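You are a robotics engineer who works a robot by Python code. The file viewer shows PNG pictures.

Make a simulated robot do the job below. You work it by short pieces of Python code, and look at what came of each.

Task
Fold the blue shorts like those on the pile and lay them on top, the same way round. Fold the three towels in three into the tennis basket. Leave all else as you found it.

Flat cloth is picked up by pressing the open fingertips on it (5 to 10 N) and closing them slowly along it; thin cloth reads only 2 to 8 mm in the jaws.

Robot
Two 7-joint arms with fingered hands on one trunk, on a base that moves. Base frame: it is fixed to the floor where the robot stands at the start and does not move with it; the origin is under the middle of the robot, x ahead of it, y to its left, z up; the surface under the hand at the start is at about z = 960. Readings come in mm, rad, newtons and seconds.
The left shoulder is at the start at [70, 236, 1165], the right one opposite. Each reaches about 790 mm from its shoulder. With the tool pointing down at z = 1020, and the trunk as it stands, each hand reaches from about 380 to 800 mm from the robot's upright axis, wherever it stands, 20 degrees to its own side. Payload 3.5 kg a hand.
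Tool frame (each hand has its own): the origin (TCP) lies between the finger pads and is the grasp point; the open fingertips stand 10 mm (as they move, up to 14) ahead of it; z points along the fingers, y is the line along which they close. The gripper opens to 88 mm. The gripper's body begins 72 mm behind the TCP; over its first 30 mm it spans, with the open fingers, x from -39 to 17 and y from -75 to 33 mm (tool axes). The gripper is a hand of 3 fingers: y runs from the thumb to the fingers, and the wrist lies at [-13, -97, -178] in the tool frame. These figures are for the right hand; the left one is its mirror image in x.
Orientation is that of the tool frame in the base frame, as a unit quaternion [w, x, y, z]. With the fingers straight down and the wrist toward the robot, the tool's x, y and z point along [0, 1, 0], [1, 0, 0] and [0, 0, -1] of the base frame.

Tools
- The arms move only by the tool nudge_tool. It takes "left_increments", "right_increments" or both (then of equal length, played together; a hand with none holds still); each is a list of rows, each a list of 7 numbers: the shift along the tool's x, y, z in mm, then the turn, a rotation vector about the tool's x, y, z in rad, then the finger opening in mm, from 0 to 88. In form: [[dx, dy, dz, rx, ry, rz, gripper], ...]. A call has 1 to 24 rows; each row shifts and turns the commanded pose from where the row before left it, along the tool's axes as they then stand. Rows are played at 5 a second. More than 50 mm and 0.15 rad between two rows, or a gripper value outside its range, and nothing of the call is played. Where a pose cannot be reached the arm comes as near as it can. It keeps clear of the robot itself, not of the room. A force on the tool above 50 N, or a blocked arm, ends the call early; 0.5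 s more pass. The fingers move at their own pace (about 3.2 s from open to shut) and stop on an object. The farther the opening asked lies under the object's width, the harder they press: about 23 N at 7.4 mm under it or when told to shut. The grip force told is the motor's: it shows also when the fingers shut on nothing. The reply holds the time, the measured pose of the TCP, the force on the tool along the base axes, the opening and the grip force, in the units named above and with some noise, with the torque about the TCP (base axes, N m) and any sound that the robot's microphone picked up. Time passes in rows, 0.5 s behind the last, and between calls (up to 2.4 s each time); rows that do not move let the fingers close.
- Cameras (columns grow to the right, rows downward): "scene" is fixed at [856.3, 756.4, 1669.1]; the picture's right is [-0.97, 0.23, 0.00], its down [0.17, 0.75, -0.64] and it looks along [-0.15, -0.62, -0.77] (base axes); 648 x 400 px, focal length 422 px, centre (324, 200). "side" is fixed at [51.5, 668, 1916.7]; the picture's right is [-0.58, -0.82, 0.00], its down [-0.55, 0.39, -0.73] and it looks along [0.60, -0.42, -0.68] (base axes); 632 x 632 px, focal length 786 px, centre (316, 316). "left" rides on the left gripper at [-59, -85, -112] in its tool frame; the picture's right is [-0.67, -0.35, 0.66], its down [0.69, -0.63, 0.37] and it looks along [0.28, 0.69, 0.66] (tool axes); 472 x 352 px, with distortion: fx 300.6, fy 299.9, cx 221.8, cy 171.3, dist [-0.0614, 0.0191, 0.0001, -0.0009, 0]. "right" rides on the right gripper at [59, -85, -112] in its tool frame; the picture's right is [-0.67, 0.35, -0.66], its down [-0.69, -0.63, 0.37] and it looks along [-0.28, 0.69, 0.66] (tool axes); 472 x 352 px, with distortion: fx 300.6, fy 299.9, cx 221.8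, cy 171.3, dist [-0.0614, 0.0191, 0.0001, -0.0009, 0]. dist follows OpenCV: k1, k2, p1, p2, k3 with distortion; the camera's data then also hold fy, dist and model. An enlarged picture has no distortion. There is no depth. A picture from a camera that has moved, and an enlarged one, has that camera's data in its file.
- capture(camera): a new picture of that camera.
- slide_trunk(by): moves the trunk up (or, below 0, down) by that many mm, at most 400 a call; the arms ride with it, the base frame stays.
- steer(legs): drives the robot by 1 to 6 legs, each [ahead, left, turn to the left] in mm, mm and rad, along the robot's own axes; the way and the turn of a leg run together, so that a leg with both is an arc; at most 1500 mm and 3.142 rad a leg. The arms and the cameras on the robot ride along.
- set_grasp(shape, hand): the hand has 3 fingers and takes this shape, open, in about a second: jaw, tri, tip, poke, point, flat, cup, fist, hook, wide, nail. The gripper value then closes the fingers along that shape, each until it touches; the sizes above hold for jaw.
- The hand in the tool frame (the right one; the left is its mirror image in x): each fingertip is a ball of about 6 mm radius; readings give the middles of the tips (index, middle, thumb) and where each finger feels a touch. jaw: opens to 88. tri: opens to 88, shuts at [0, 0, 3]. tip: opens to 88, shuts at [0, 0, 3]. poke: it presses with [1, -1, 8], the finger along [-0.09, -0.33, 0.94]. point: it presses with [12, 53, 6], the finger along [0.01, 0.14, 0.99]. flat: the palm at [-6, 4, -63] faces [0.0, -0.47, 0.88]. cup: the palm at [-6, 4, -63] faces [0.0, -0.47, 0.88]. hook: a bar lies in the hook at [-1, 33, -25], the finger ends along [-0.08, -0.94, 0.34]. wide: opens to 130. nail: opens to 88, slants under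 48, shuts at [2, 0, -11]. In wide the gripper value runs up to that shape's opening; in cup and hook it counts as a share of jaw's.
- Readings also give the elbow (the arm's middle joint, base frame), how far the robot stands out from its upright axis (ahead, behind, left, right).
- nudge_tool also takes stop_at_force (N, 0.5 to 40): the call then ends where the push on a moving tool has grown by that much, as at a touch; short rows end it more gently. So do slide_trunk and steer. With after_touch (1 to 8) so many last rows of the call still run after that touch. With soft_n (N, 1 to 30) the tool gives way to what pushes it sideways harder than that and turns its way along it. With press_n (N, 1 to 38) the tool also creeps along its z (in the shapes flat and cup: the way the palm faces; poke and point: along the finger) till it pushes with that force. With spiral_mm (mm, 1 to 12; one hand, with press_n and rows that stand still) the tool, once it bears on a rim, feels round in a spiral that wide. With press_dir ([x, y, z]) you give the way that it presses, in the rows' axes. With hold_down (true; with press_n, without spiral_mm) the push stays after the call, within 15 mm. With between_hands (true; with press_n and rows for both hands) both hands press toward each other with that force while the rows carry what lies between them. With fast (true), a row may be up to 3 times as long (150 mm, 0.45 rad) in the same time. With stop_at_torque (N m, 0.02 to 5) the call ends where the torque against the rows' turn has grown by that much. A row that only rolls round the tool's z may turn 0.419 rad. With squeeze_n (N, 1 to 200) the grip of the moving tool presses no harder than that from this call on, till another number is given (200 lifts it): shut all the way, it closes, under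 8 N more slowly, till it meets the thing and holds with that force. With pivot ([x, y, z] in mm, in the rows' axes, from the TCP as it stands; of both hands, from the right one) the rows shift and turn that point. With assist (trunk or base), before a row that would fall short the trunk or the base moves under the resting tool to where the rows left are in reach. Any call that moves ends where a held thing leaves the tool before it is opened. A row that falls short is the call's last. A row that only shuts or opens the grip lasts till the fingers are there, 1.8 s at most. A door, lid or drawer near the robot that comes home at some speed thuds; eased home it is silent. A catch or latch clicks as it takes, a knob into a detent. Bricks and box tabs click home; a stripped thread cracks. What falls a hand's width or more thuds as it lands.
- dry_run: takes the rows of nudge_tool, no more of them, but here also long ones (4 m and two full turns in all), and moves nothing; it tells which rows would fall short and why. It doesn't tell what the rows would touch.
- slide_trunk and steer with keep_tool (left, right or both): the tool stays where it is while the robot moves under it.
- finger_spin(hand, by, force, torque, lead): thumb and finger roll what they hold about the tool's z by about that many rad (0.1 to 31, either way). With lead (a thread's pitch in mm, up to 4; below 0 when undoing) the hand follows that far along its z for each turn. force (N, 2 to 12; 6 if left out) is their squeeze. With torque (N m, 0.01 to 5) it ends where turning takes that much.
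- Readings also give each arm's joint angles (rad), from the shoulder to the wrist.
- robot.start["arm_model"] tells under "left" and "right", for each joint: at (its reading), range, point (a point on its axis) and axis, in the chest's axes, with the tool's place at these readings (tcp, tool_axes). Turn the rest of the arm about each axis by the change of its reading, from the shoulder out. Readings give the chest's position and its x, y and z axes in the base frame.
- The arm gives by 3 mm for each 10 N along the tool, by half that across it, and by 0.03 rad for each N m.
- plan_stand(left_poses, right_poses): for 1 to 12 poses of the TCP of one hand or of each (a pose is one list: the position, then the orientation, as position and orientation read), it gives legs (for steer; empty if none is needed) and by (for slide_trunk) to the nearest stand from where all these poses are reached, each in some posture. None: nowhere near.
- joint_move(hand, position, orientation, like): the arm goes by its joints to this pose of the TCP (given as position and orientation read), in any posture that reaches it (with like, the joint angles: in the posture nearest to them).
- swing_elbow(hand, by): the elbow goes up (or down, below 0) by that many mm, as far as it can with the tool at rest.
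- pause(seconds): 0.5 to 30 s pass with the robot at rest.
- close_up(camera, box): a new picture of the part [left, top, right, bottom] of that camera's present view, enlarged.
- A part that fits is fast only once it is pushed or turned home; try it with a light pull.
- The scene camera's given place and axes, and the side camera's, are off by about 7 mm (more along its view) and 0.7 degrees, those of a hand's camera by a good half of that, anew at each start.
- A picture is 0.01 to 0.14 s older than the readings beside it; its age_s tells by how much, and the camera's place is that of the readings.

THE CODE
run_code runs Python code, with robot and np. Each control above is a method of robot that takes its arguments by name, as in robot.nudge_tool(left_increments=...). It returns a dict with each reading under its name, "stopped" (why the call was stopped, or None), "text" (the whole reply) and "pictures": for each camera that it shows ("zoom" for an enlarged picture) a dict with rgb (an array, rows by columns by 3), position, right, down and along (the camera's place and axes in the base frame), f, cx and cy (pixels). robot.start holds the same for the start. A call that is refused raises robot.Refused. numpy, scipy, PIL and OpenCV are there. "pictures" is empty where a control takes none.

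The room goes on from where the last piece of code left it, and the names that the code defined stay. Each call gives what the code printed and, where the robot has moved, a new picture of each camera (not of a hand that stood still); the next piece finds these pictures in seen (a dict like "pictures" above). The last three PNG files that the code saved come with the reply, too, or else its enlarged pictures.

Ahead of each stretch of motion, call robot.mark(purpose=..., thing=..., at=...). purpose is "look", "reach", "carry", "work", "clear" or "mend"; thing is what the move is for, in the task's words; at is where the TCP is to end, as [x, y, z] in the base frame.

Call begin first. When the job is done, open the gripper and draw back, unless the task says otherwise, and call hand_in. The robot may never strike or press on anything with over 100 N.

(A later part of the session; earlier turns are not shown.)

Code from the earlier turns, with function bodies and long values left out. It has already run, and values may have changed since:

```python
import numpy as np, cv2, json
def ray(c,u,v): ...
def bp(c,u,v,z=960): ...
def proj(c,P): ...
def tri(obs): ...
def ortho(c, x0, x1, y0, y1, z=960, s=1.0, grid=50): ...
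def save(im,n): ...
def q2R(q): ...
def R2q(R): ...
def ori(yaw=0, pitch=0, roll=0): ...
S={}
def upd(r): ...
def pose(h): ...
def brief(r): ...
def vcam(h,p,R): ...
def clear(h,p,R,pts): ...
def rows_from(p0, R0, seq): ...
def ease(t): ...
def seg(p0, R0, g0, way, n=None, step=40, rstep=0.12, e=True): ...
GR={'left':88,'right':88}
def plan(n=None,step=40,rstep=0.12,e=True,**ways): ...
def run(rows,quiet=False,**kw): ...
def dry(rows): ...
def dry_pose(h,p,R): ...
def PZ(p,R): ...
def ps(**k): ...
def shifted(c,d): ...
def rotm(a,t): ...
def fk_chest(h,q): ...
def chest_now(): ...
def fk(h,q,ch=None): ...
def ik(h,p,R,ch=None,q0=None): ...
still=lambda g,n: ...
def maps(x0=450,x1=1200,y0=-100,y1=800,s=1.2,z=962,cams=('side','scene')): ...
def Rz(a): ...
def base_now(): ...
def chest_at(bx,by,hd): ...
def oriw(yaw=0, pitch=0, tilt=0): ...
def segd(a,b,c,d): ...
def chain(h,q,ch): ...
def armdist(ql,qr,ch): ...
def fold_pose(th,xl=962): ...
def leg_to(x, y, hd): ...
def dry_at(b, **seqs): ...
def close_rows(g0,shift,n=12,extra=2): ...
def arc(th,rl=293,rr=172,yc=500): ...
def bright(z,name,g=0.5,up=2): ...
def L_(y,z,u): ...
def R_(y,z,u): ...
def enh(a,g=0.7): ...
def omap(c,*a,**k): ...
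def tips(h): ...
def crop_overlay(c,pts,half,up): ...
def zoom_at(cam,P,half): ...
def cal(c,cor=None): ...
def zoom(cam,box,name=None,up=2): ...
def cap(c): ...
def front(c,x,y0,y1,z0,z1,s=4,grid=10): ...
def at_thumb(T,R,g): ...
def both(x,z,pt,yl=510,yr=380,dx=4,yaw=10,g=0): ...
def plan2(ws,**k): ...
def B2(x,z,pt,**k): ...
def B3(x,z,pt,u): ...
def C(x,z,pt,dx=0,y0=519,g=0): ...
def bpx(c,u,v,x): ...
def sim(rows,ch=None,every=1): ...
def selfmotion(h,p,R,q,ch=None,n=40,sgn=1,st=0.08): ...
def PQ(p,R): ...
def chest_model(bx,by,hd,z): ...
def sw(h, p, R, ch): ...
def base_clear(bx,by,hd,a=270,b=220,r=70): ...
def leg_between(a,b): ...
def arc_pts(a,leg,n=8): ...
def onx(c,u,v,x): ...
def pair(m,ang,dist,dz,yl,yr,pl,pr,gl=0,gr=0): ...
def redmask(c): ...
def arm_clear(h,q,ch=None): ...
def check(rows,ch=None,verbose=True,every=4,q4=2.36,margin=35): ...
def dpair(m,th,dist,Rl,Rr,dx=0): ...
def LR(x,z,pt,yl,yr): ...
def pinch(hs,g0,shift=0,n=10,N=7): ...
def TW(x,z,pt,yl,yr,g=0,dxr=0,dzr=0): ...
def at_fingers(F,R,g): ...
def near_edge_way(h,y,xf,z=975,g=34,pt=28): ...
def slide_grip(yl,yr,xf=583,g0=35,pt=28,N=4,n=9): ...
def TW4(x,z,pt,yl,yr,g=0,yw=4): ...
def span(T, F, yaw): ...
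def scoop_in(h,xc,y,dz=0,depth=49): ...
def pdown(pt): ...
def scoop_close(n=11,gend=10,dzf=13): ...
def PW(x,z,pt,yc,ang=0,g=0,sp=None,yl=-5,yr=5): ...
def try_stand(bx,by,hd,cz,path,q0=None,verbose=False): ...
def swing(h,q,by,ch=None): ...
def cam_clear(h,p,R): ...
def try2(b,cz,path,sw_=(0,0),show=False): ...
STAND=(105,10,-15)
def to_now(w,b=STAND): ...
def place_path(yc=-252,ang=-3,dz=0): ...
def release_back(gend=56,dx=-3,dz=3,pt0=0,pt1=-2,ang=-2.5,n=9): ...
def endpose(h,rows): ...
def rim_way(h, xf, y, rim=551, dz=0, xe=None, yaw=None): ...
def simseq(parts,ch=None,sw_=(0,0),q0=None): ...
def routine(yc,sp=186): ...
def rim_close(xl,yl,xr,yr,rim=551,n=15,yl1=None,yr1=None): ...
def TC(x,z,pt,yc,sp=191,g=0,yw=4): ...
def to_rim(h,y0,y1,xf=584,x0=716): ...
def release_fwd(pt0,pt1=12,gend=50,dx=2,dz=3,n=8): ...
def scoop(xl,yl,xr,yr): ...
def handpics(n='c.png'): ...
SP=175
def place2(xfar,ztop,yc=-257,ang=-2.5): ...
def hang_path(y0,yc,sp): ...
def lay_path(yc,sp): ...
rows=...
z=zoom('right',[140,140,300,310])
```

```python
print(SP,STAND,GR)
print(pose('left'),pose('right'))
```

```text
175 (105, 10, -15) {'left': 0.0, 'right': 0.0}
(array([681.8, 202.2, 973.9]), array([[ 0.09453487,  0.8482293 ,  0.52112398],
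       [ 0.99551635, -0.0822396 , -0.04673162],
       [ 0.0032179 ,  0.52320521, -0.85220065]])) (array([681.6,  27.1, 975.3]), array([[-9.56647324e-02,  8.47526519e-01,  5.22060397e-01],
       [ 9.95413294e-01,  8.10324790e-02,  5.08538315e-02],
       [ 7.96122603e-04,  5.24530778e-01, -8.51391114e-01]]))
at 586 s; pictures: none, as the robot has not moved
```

```python
path=place2(828,1005)
w=to_now(path[0])
for a in w: print(a[0].round(), a[1][:,2].round(2))
ws=[PW(686,996,31,115),PW(710,1045,31,115),PW(745,1110,31,110,ang=1),PW(795,1195,32,85,ang=6),w]
rows=plan2(ws,step=22)
check(rows,margin=20)
print(len(rows['left_increments']))
print([round(r[6],1) for r in rows['left_increments']])
handpics()
```

```text
[ 807.  110. 1230.] [ 0.54  0.07 -0.84]
[ 845.  -61. 1231.] [ 0.52  0.16 -0.84]
left clear 49 counter q4 1.75 err 0.0 elbow end [ 435.  278. 1212.] min z 1021 q [ 1.39  0.09 -0.45  1.    0.28 -1.49  1.29]
right clear 50 counter q4 1.73 err 0.0 elbow end [ 428. -209. 1209.] min z 1022 q [ 1.25  0.55 -0.36  1.06  1.   -1.    0.39]
rows 20 ok True
20
[0.0, 0.0, 0.0, 0.0, 0.0, 0.0, 0.0, 0.0, 0.0, 0.0, 0.0, 0.0, 0.0, 0.0, 0.0, 0.0, 0.0, 0.0, 0.0, 0.0]
at 586 s; pictures: scene, side, c.png
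```

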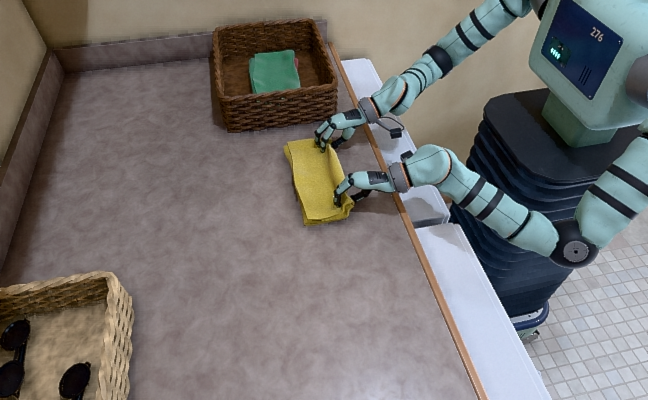

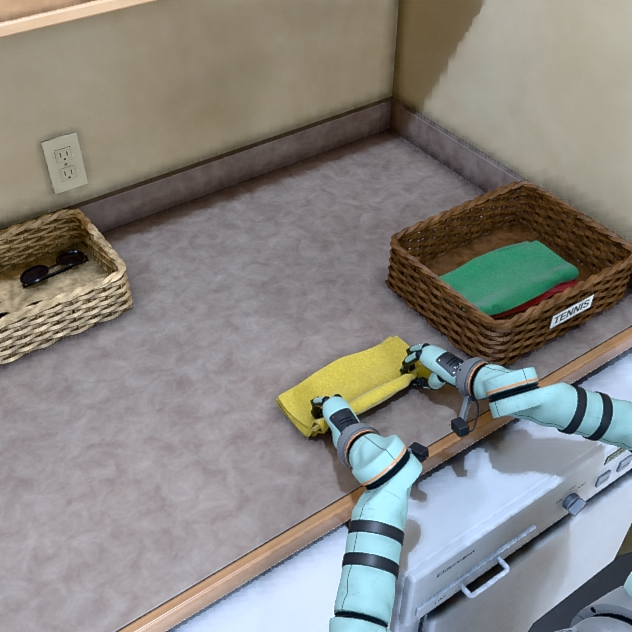

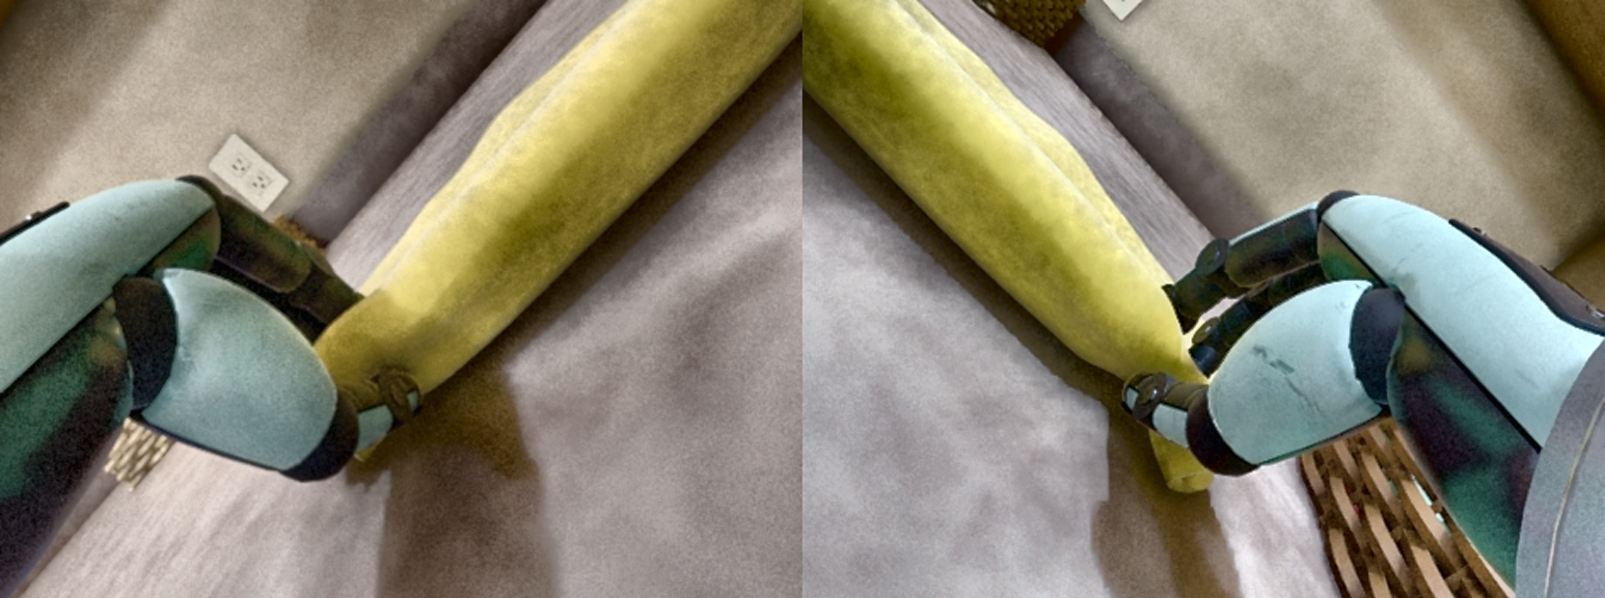

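```python
robot.mark(purpose='carry',thing='yellow towel',at=[826,25,1230])
rows_all=rows
r1={k:v[:7] for k,v in rows_all.items()}
r=run(r1)
handpics()
zoom('side',[230,250,480,500],'a.png')
zoom('scene',[240,60,420,240],'b.png')
```

```text
t 587.7 stopped: None
  left [722.4, 202.2, 1067.0] y [ 0.85 -0.07  0.52] z [ 0.52 -0.05 -0.86] F [0.6, 0.3, -1.0] w 11.0 gf 23.0 elbow [356.0, 413.0, 1058.0]
  right [724.8, 26.9, 1071.6] y [0.85 0.08 0.52] z [ 0.51  0.04 -0.86] F [-1.4, 2.4, 2.3] w 6.4 gf 23.4 elbow [360.0, -186.0, 1063.0]
  base [102.7, 108.9, -0.003] chest [89.4, 109.9, 1256.7] trunk [-331.0, 123.0]
   left joints allow a turn about the tool's z of : [5.061, -1.222]
   right joints allow a turn about the tool's z of : [1.222, -3.142]
   stops so far : 3
at 589 s; pictures: scene, right, left, side, c.png, a.png, b.png
```

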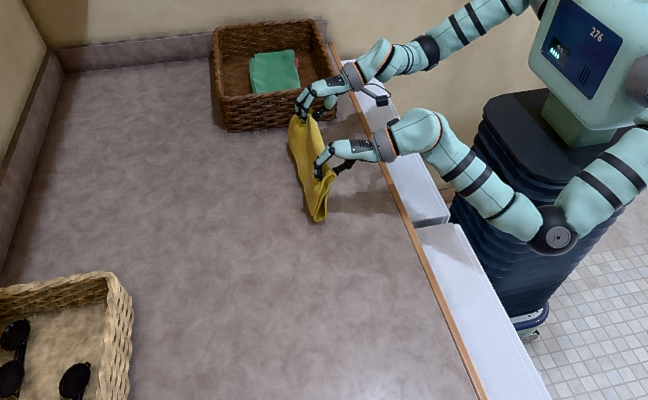

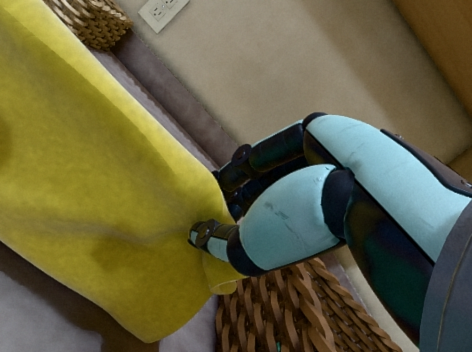

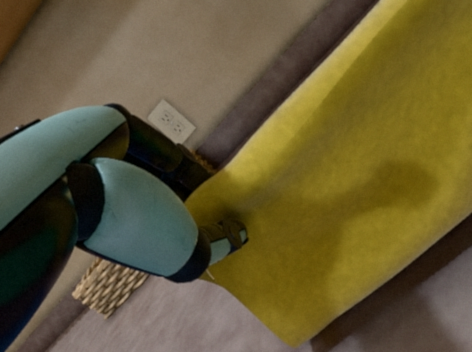

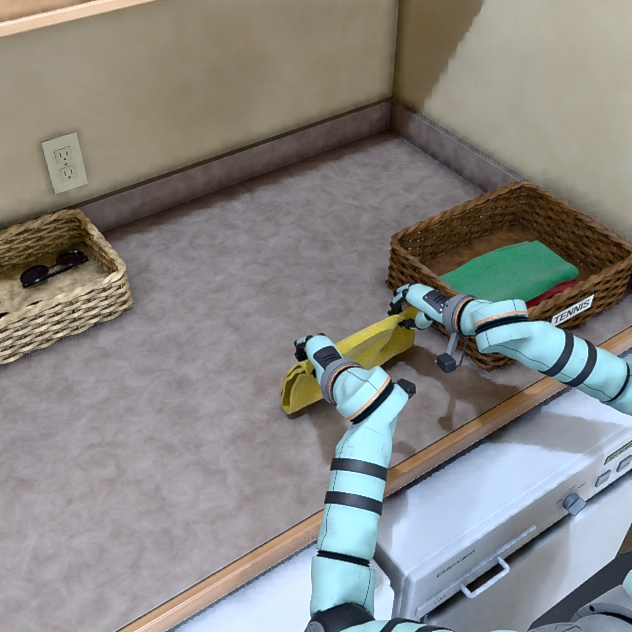

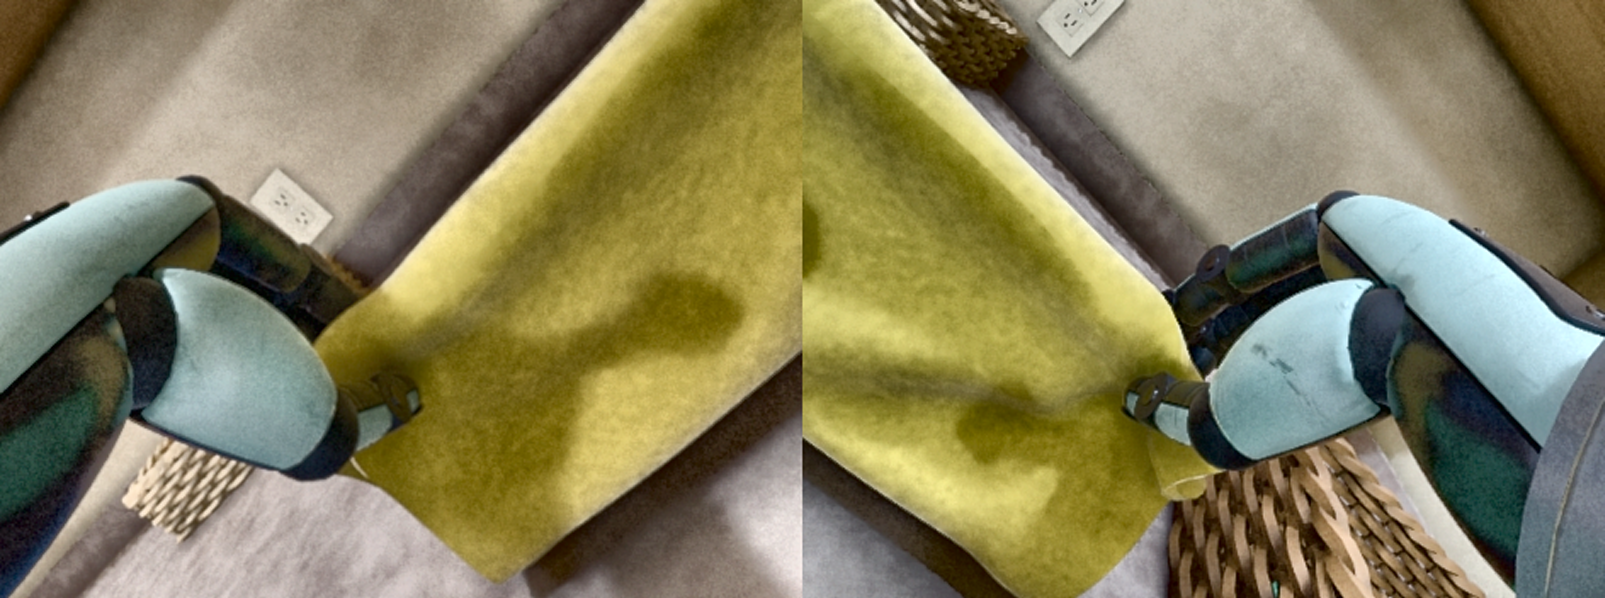

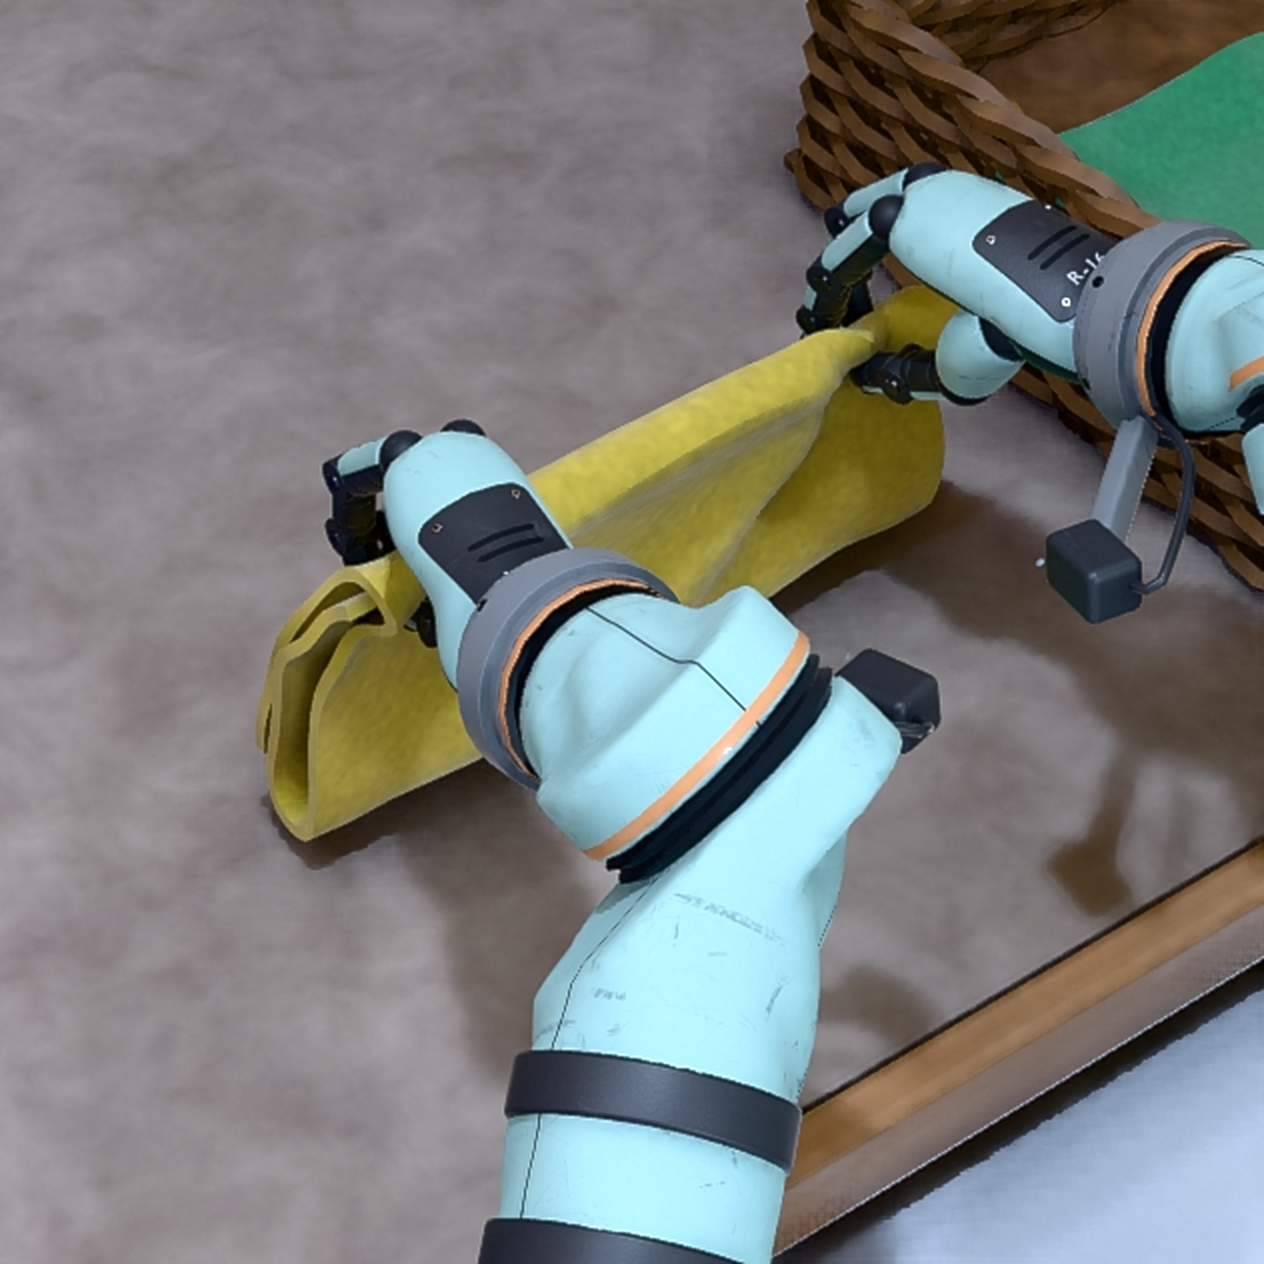

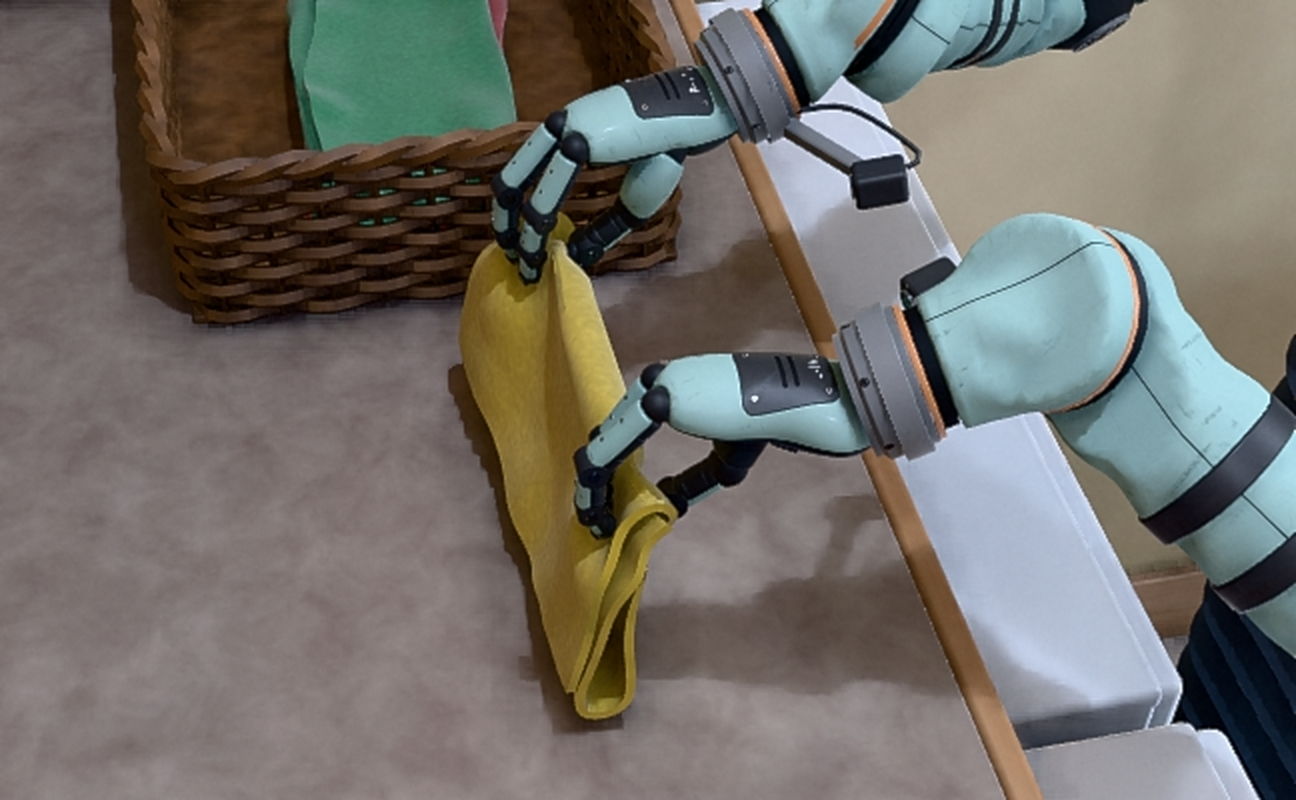

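```python
zoom('right',[130,200,290,352],'a.png')
zoom('side',[340,290,440,390],'b.png')
zoom('scene',[275,95,345,165],'c.png')
print({k:v for k,v in S.items() if 'tip' in k or 'touch' in k or 'finger' in k})
```

```text
{'left_fingertips': [[-2.0, 11.5, 2.3], [9.0, 10.6, 2.5], [-0.1, -4.3, 0.5]], 'right_fingertips': [[9.3, 8.7, 3.7], [-8.5, 11.5, 4.6], [1.1, -6.5, 0.6]], 'left_touch': [None, None, [-3.1, -35.9, 8.4]], 'right_touch': [None, None, [2.4, -38.0, 8.9]]}
at 589 s; pictures: a.png, b.png, c.png
```

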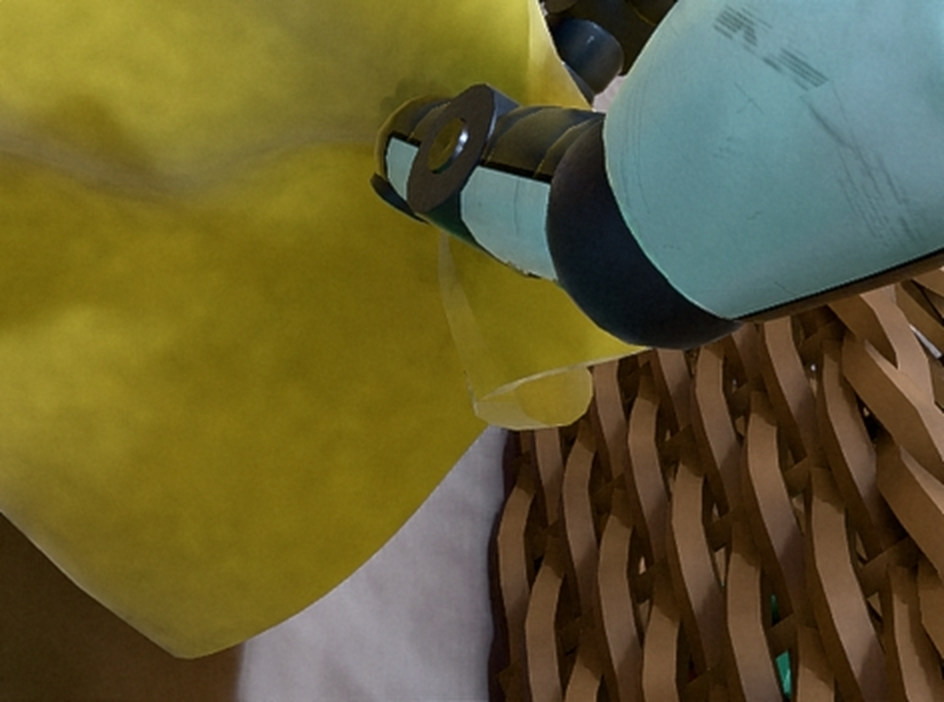

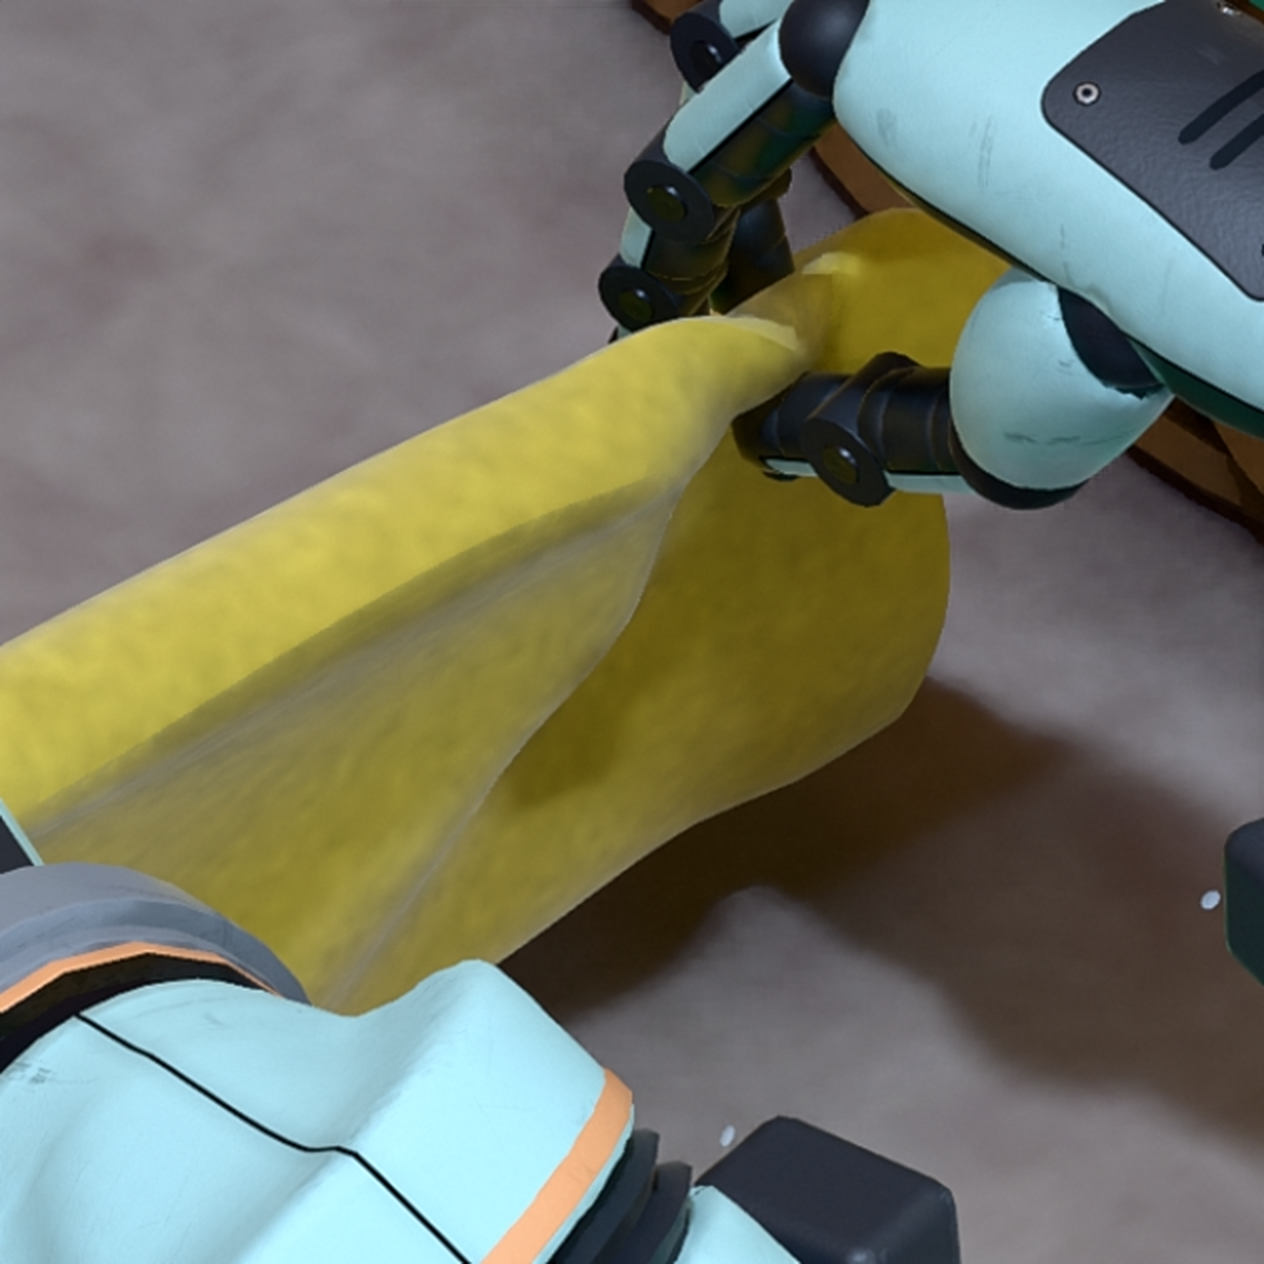

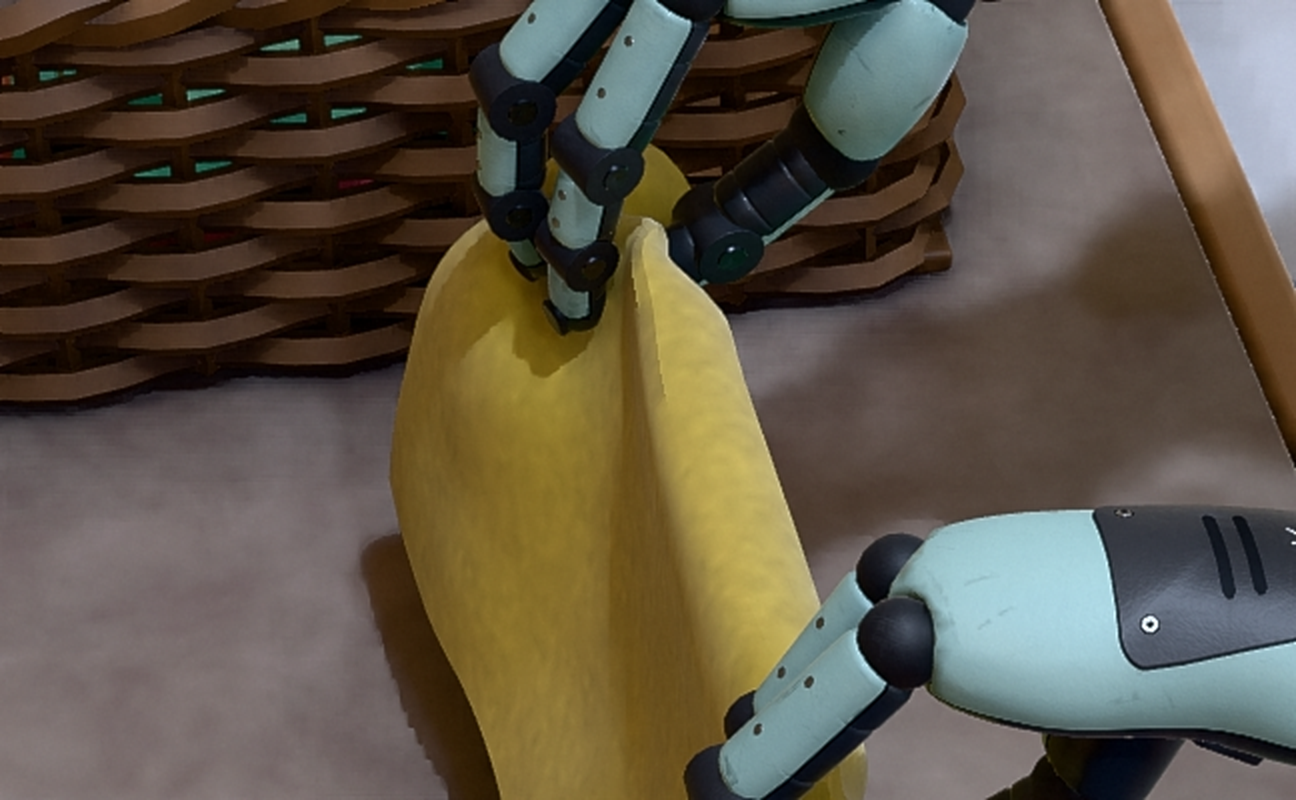

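```python
zs=zoom('scene',[270,100,370,230],'a.png')
zd=zoom('side',[265,290,435,430],'b.png')
zr=zoom('right',[0,0,300,352],'c.png')
```

```text
at 589 s; pictures: a.png, b.png, c.png
```

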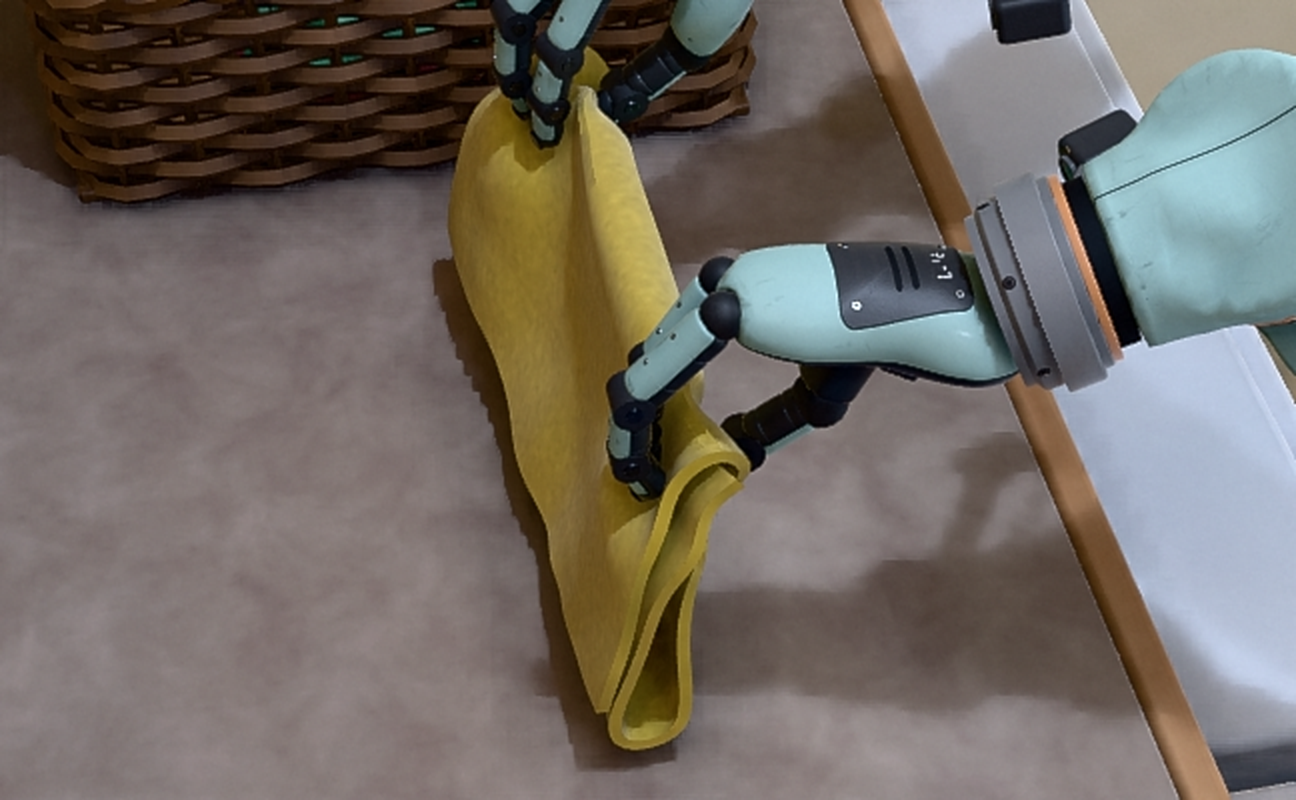

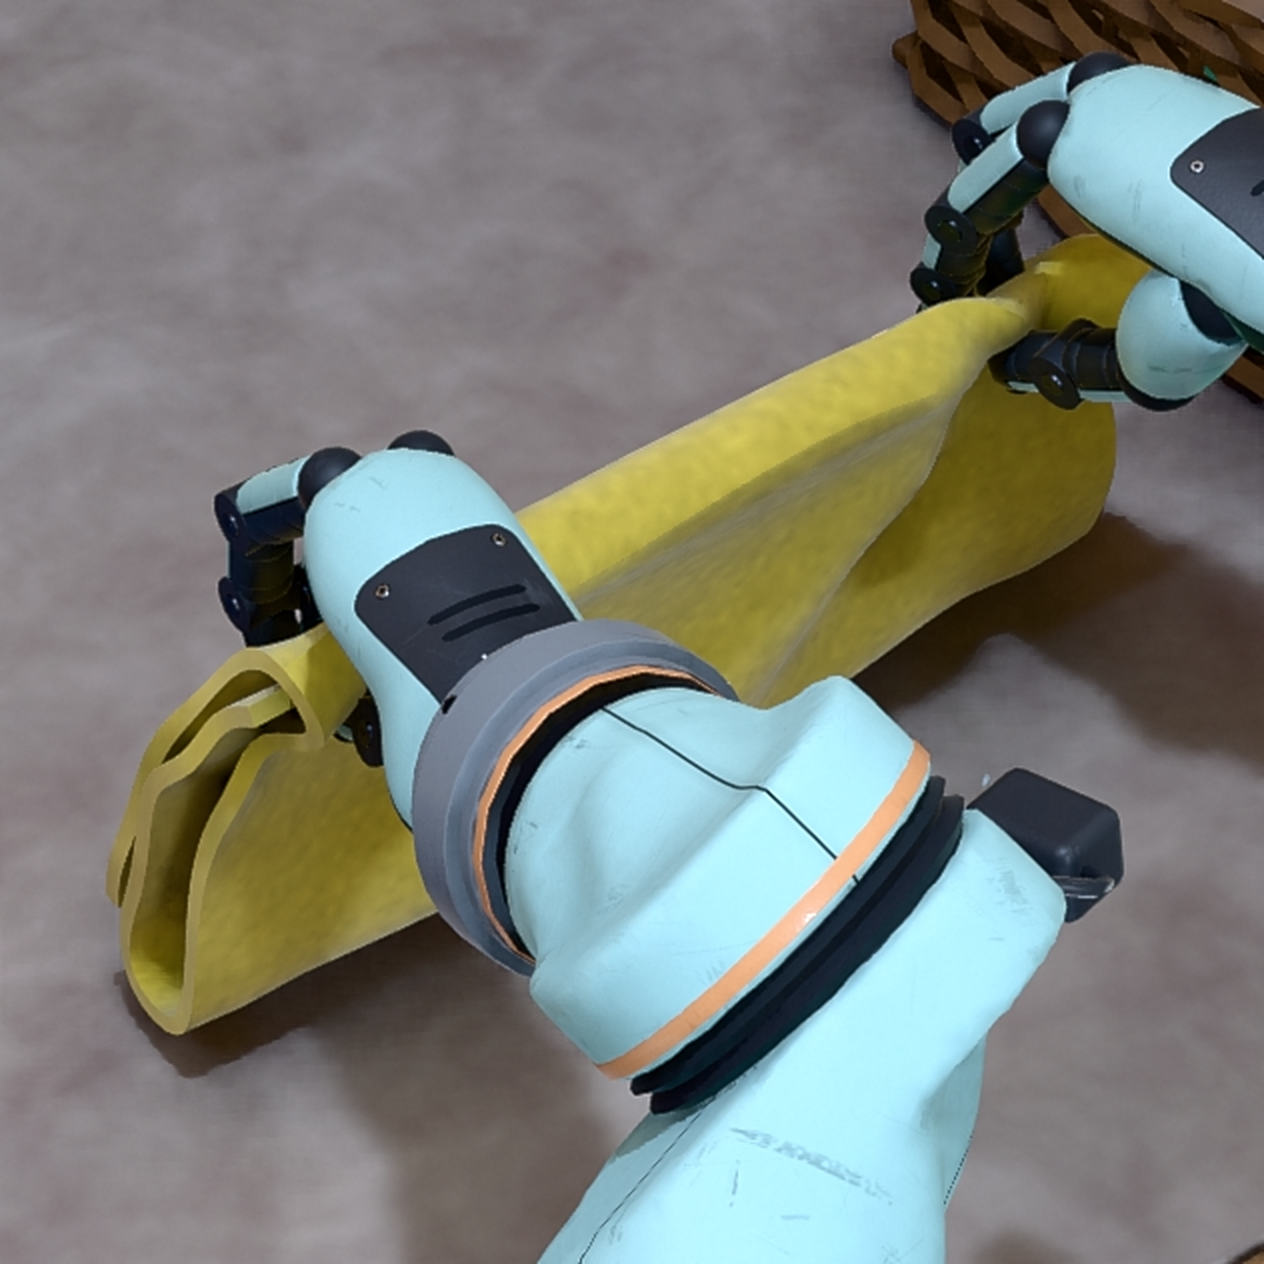

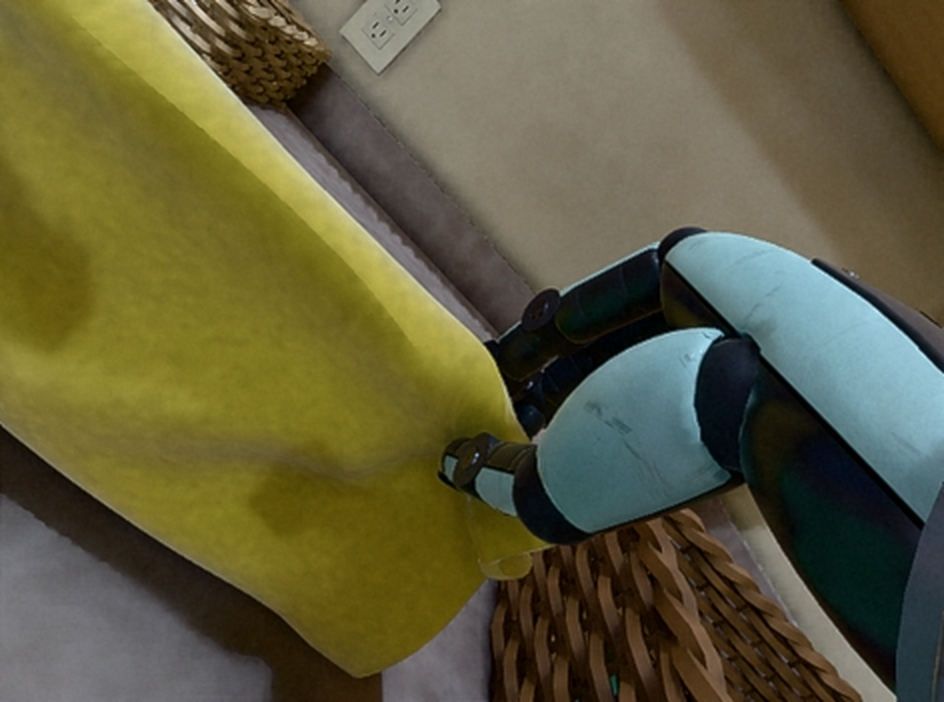

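```python
print('bottom right corner',tri([(zd,1095/2,530/2),(zr,365/2,678/2)]))
print('bottom left',tri([(zd,180/2,1033/2),(zs,660/2,748/2)]))
print('left flap tip',tri([(zd,112/2,900/2),(zs,600/2,712/2)]))
for u,v in [(448,215),(462,140),(490,95),(455,265),(490,355),(520,470),(550,545)]:
    o,d=ray(zs,u/2,v/2)
    print((u,v),[(o+d*(y-o[1])/d[1]).round() for y in (-10,30,70,110,150)])
for u,v in [(1115,450),(1095,530),(1110,400)]:
    o,d=ray(zd,u/2,v/2)
    print('side',(u,v),[(o+d*(y-o[1])/d[1]).round() for y in (-20,-10,0,10)])
```

```text
bottom right corner (array([717.90201477,  -1.76430156, 999.06604299]), [0.4161143018827756, 0.4161143018827662])
bottom left (array([738.51453982, 234.04606096, 965.93262123]), [0.8069739883536227, 0.8069739883535112])
left flap tip (array([758.77299378, 236.26713442, 992.90099439]), [0.3832634781894131, 0.38326347818930956])
(448, 215) [array([ 767.,  -10., 1001.]), array([ 771.,   30., 1036.]), array([ 776.,   70., 1071.]), array([ 781.,  110., 1106.]), array([ 785.,  150., 1142.])]
(462, 140) [array([ 759.,  -10., 1037.]), array([ 764.,   30., 1070.]), array([ 769.,   70., 1103.]), array([ 774.,  110., 1137.]), array([ 779.,  150., 1170.])]
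(490, 95) [array([ 747.,  -10., 1056.]), array([ 753.,   30., 1088.]), array([ 758.,   70., 1120.]), array([ 764.,  110., 1153.]), array([ 769.,  150., 1185.])]
(455, 265) [array([766., -10., 974.]), array([ 771.,   30., 1011.]), array([ 775.,   70., 1048.]), array([ 780.,  110., 1084.]), array([ 784.,  150., 1121.])]
(490, 355) [array([755., -10., 922.]), array([760.,  30., 962.]), array([ 765.,   70., 1001.]), array([ 770.,  110., 1040.]), array([ 775.,  150., 1080.])]
(520, 470) [array([746., -10., 851.]), array([751.,  30., 894.]), array([757.,  70., 937.]), array([762., 110., 980.]), array([ 768.,  150., 1023.])]
(550, 545) [array([734., -10., 799.]), array([740.,  30., 845.]), array([747.,  70., 890.]), array([753., 110., 936.]), array([759., 150., 982.])]
side (1115, 450) [array([ 733.,  -20., 1002.]), array([ 723.,  -10., 1015.]), array([ 713.,    0., 1028.]), array([ 703.,   10., 1042.])]
side (1095, 530) [array([736., -20., 973.]), array([726., -10., 987.]), array([ 716.,    0., 1001.]), array([ 706.,   10., 1015.])]
side (1110, 400) [array([ 736.,  -20., 1015.]), array([ 726.,  -10., 1028.]), array([ 716.,    0., 1041.]), array([ 706.,   10., 1054.])]
at 589 s; pictures: none, as the robot has not moved
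```

```python
r2={k:v[7:9] for k,v in rows_all.items()}
r=run(r2)
zs=zoom('scene',[262,85,362,215],'a.png')
zd=zoom('side',[275,260,445,400],'b.png')
zr=zoom('right',[0,0,300,352],'c.png')
print({k:v for k,v in S.items() if 'tip' in k or 'touch' in k or 'finger' in k})
```

```text
t 590.3 stopped: None
  left [740.0, 198.8, 1102.3] y [ 0.85 -0.06  0.52] z [ 0.51 -0.04 -0.86] F [0.2, 0.6, -1.4] w 11.0 gf 23.0 elbow [378.0, 404.0, 1081.0]
  right [744.5, 23.2, 1107.2] y [0.85 0.08 0.52] z [ 0.51  0.05 -0.86] F [0.7, 2.2, 1.2] w 6.4 gf 22.7 elbow [381.0, -186.0, 1088.0]
  base [102.7, 108.9, -0.003] chest [89.5, 110.0, 1256.7] trunk [-331.0, 123.0]
   left joints allow a turn about the tool's z of : [2.618, -1.396]
   right joints allow a turn about the tool's z of : [1.396, -2.443]
   stops so far : 3
{'left_fingertips': [[-2.0, 11.5, 2.3], [9.0, 10.6, 2.5], [-0.1, -4.3, 0.5]], 'right_fingertips': [[9.3, 8.7, 3.7], [-8.5, 11.5, 4.6], [1.1, -6.5, 0.6]], 'left_touch': [None, None, [-3.1, -35.9, 8.4]], 'right_touch': [None, None, [2.4, -38.0, 8.9]]}
at 591 s; pictures: scene, right, left, side, a.png, b.png, c.png
```

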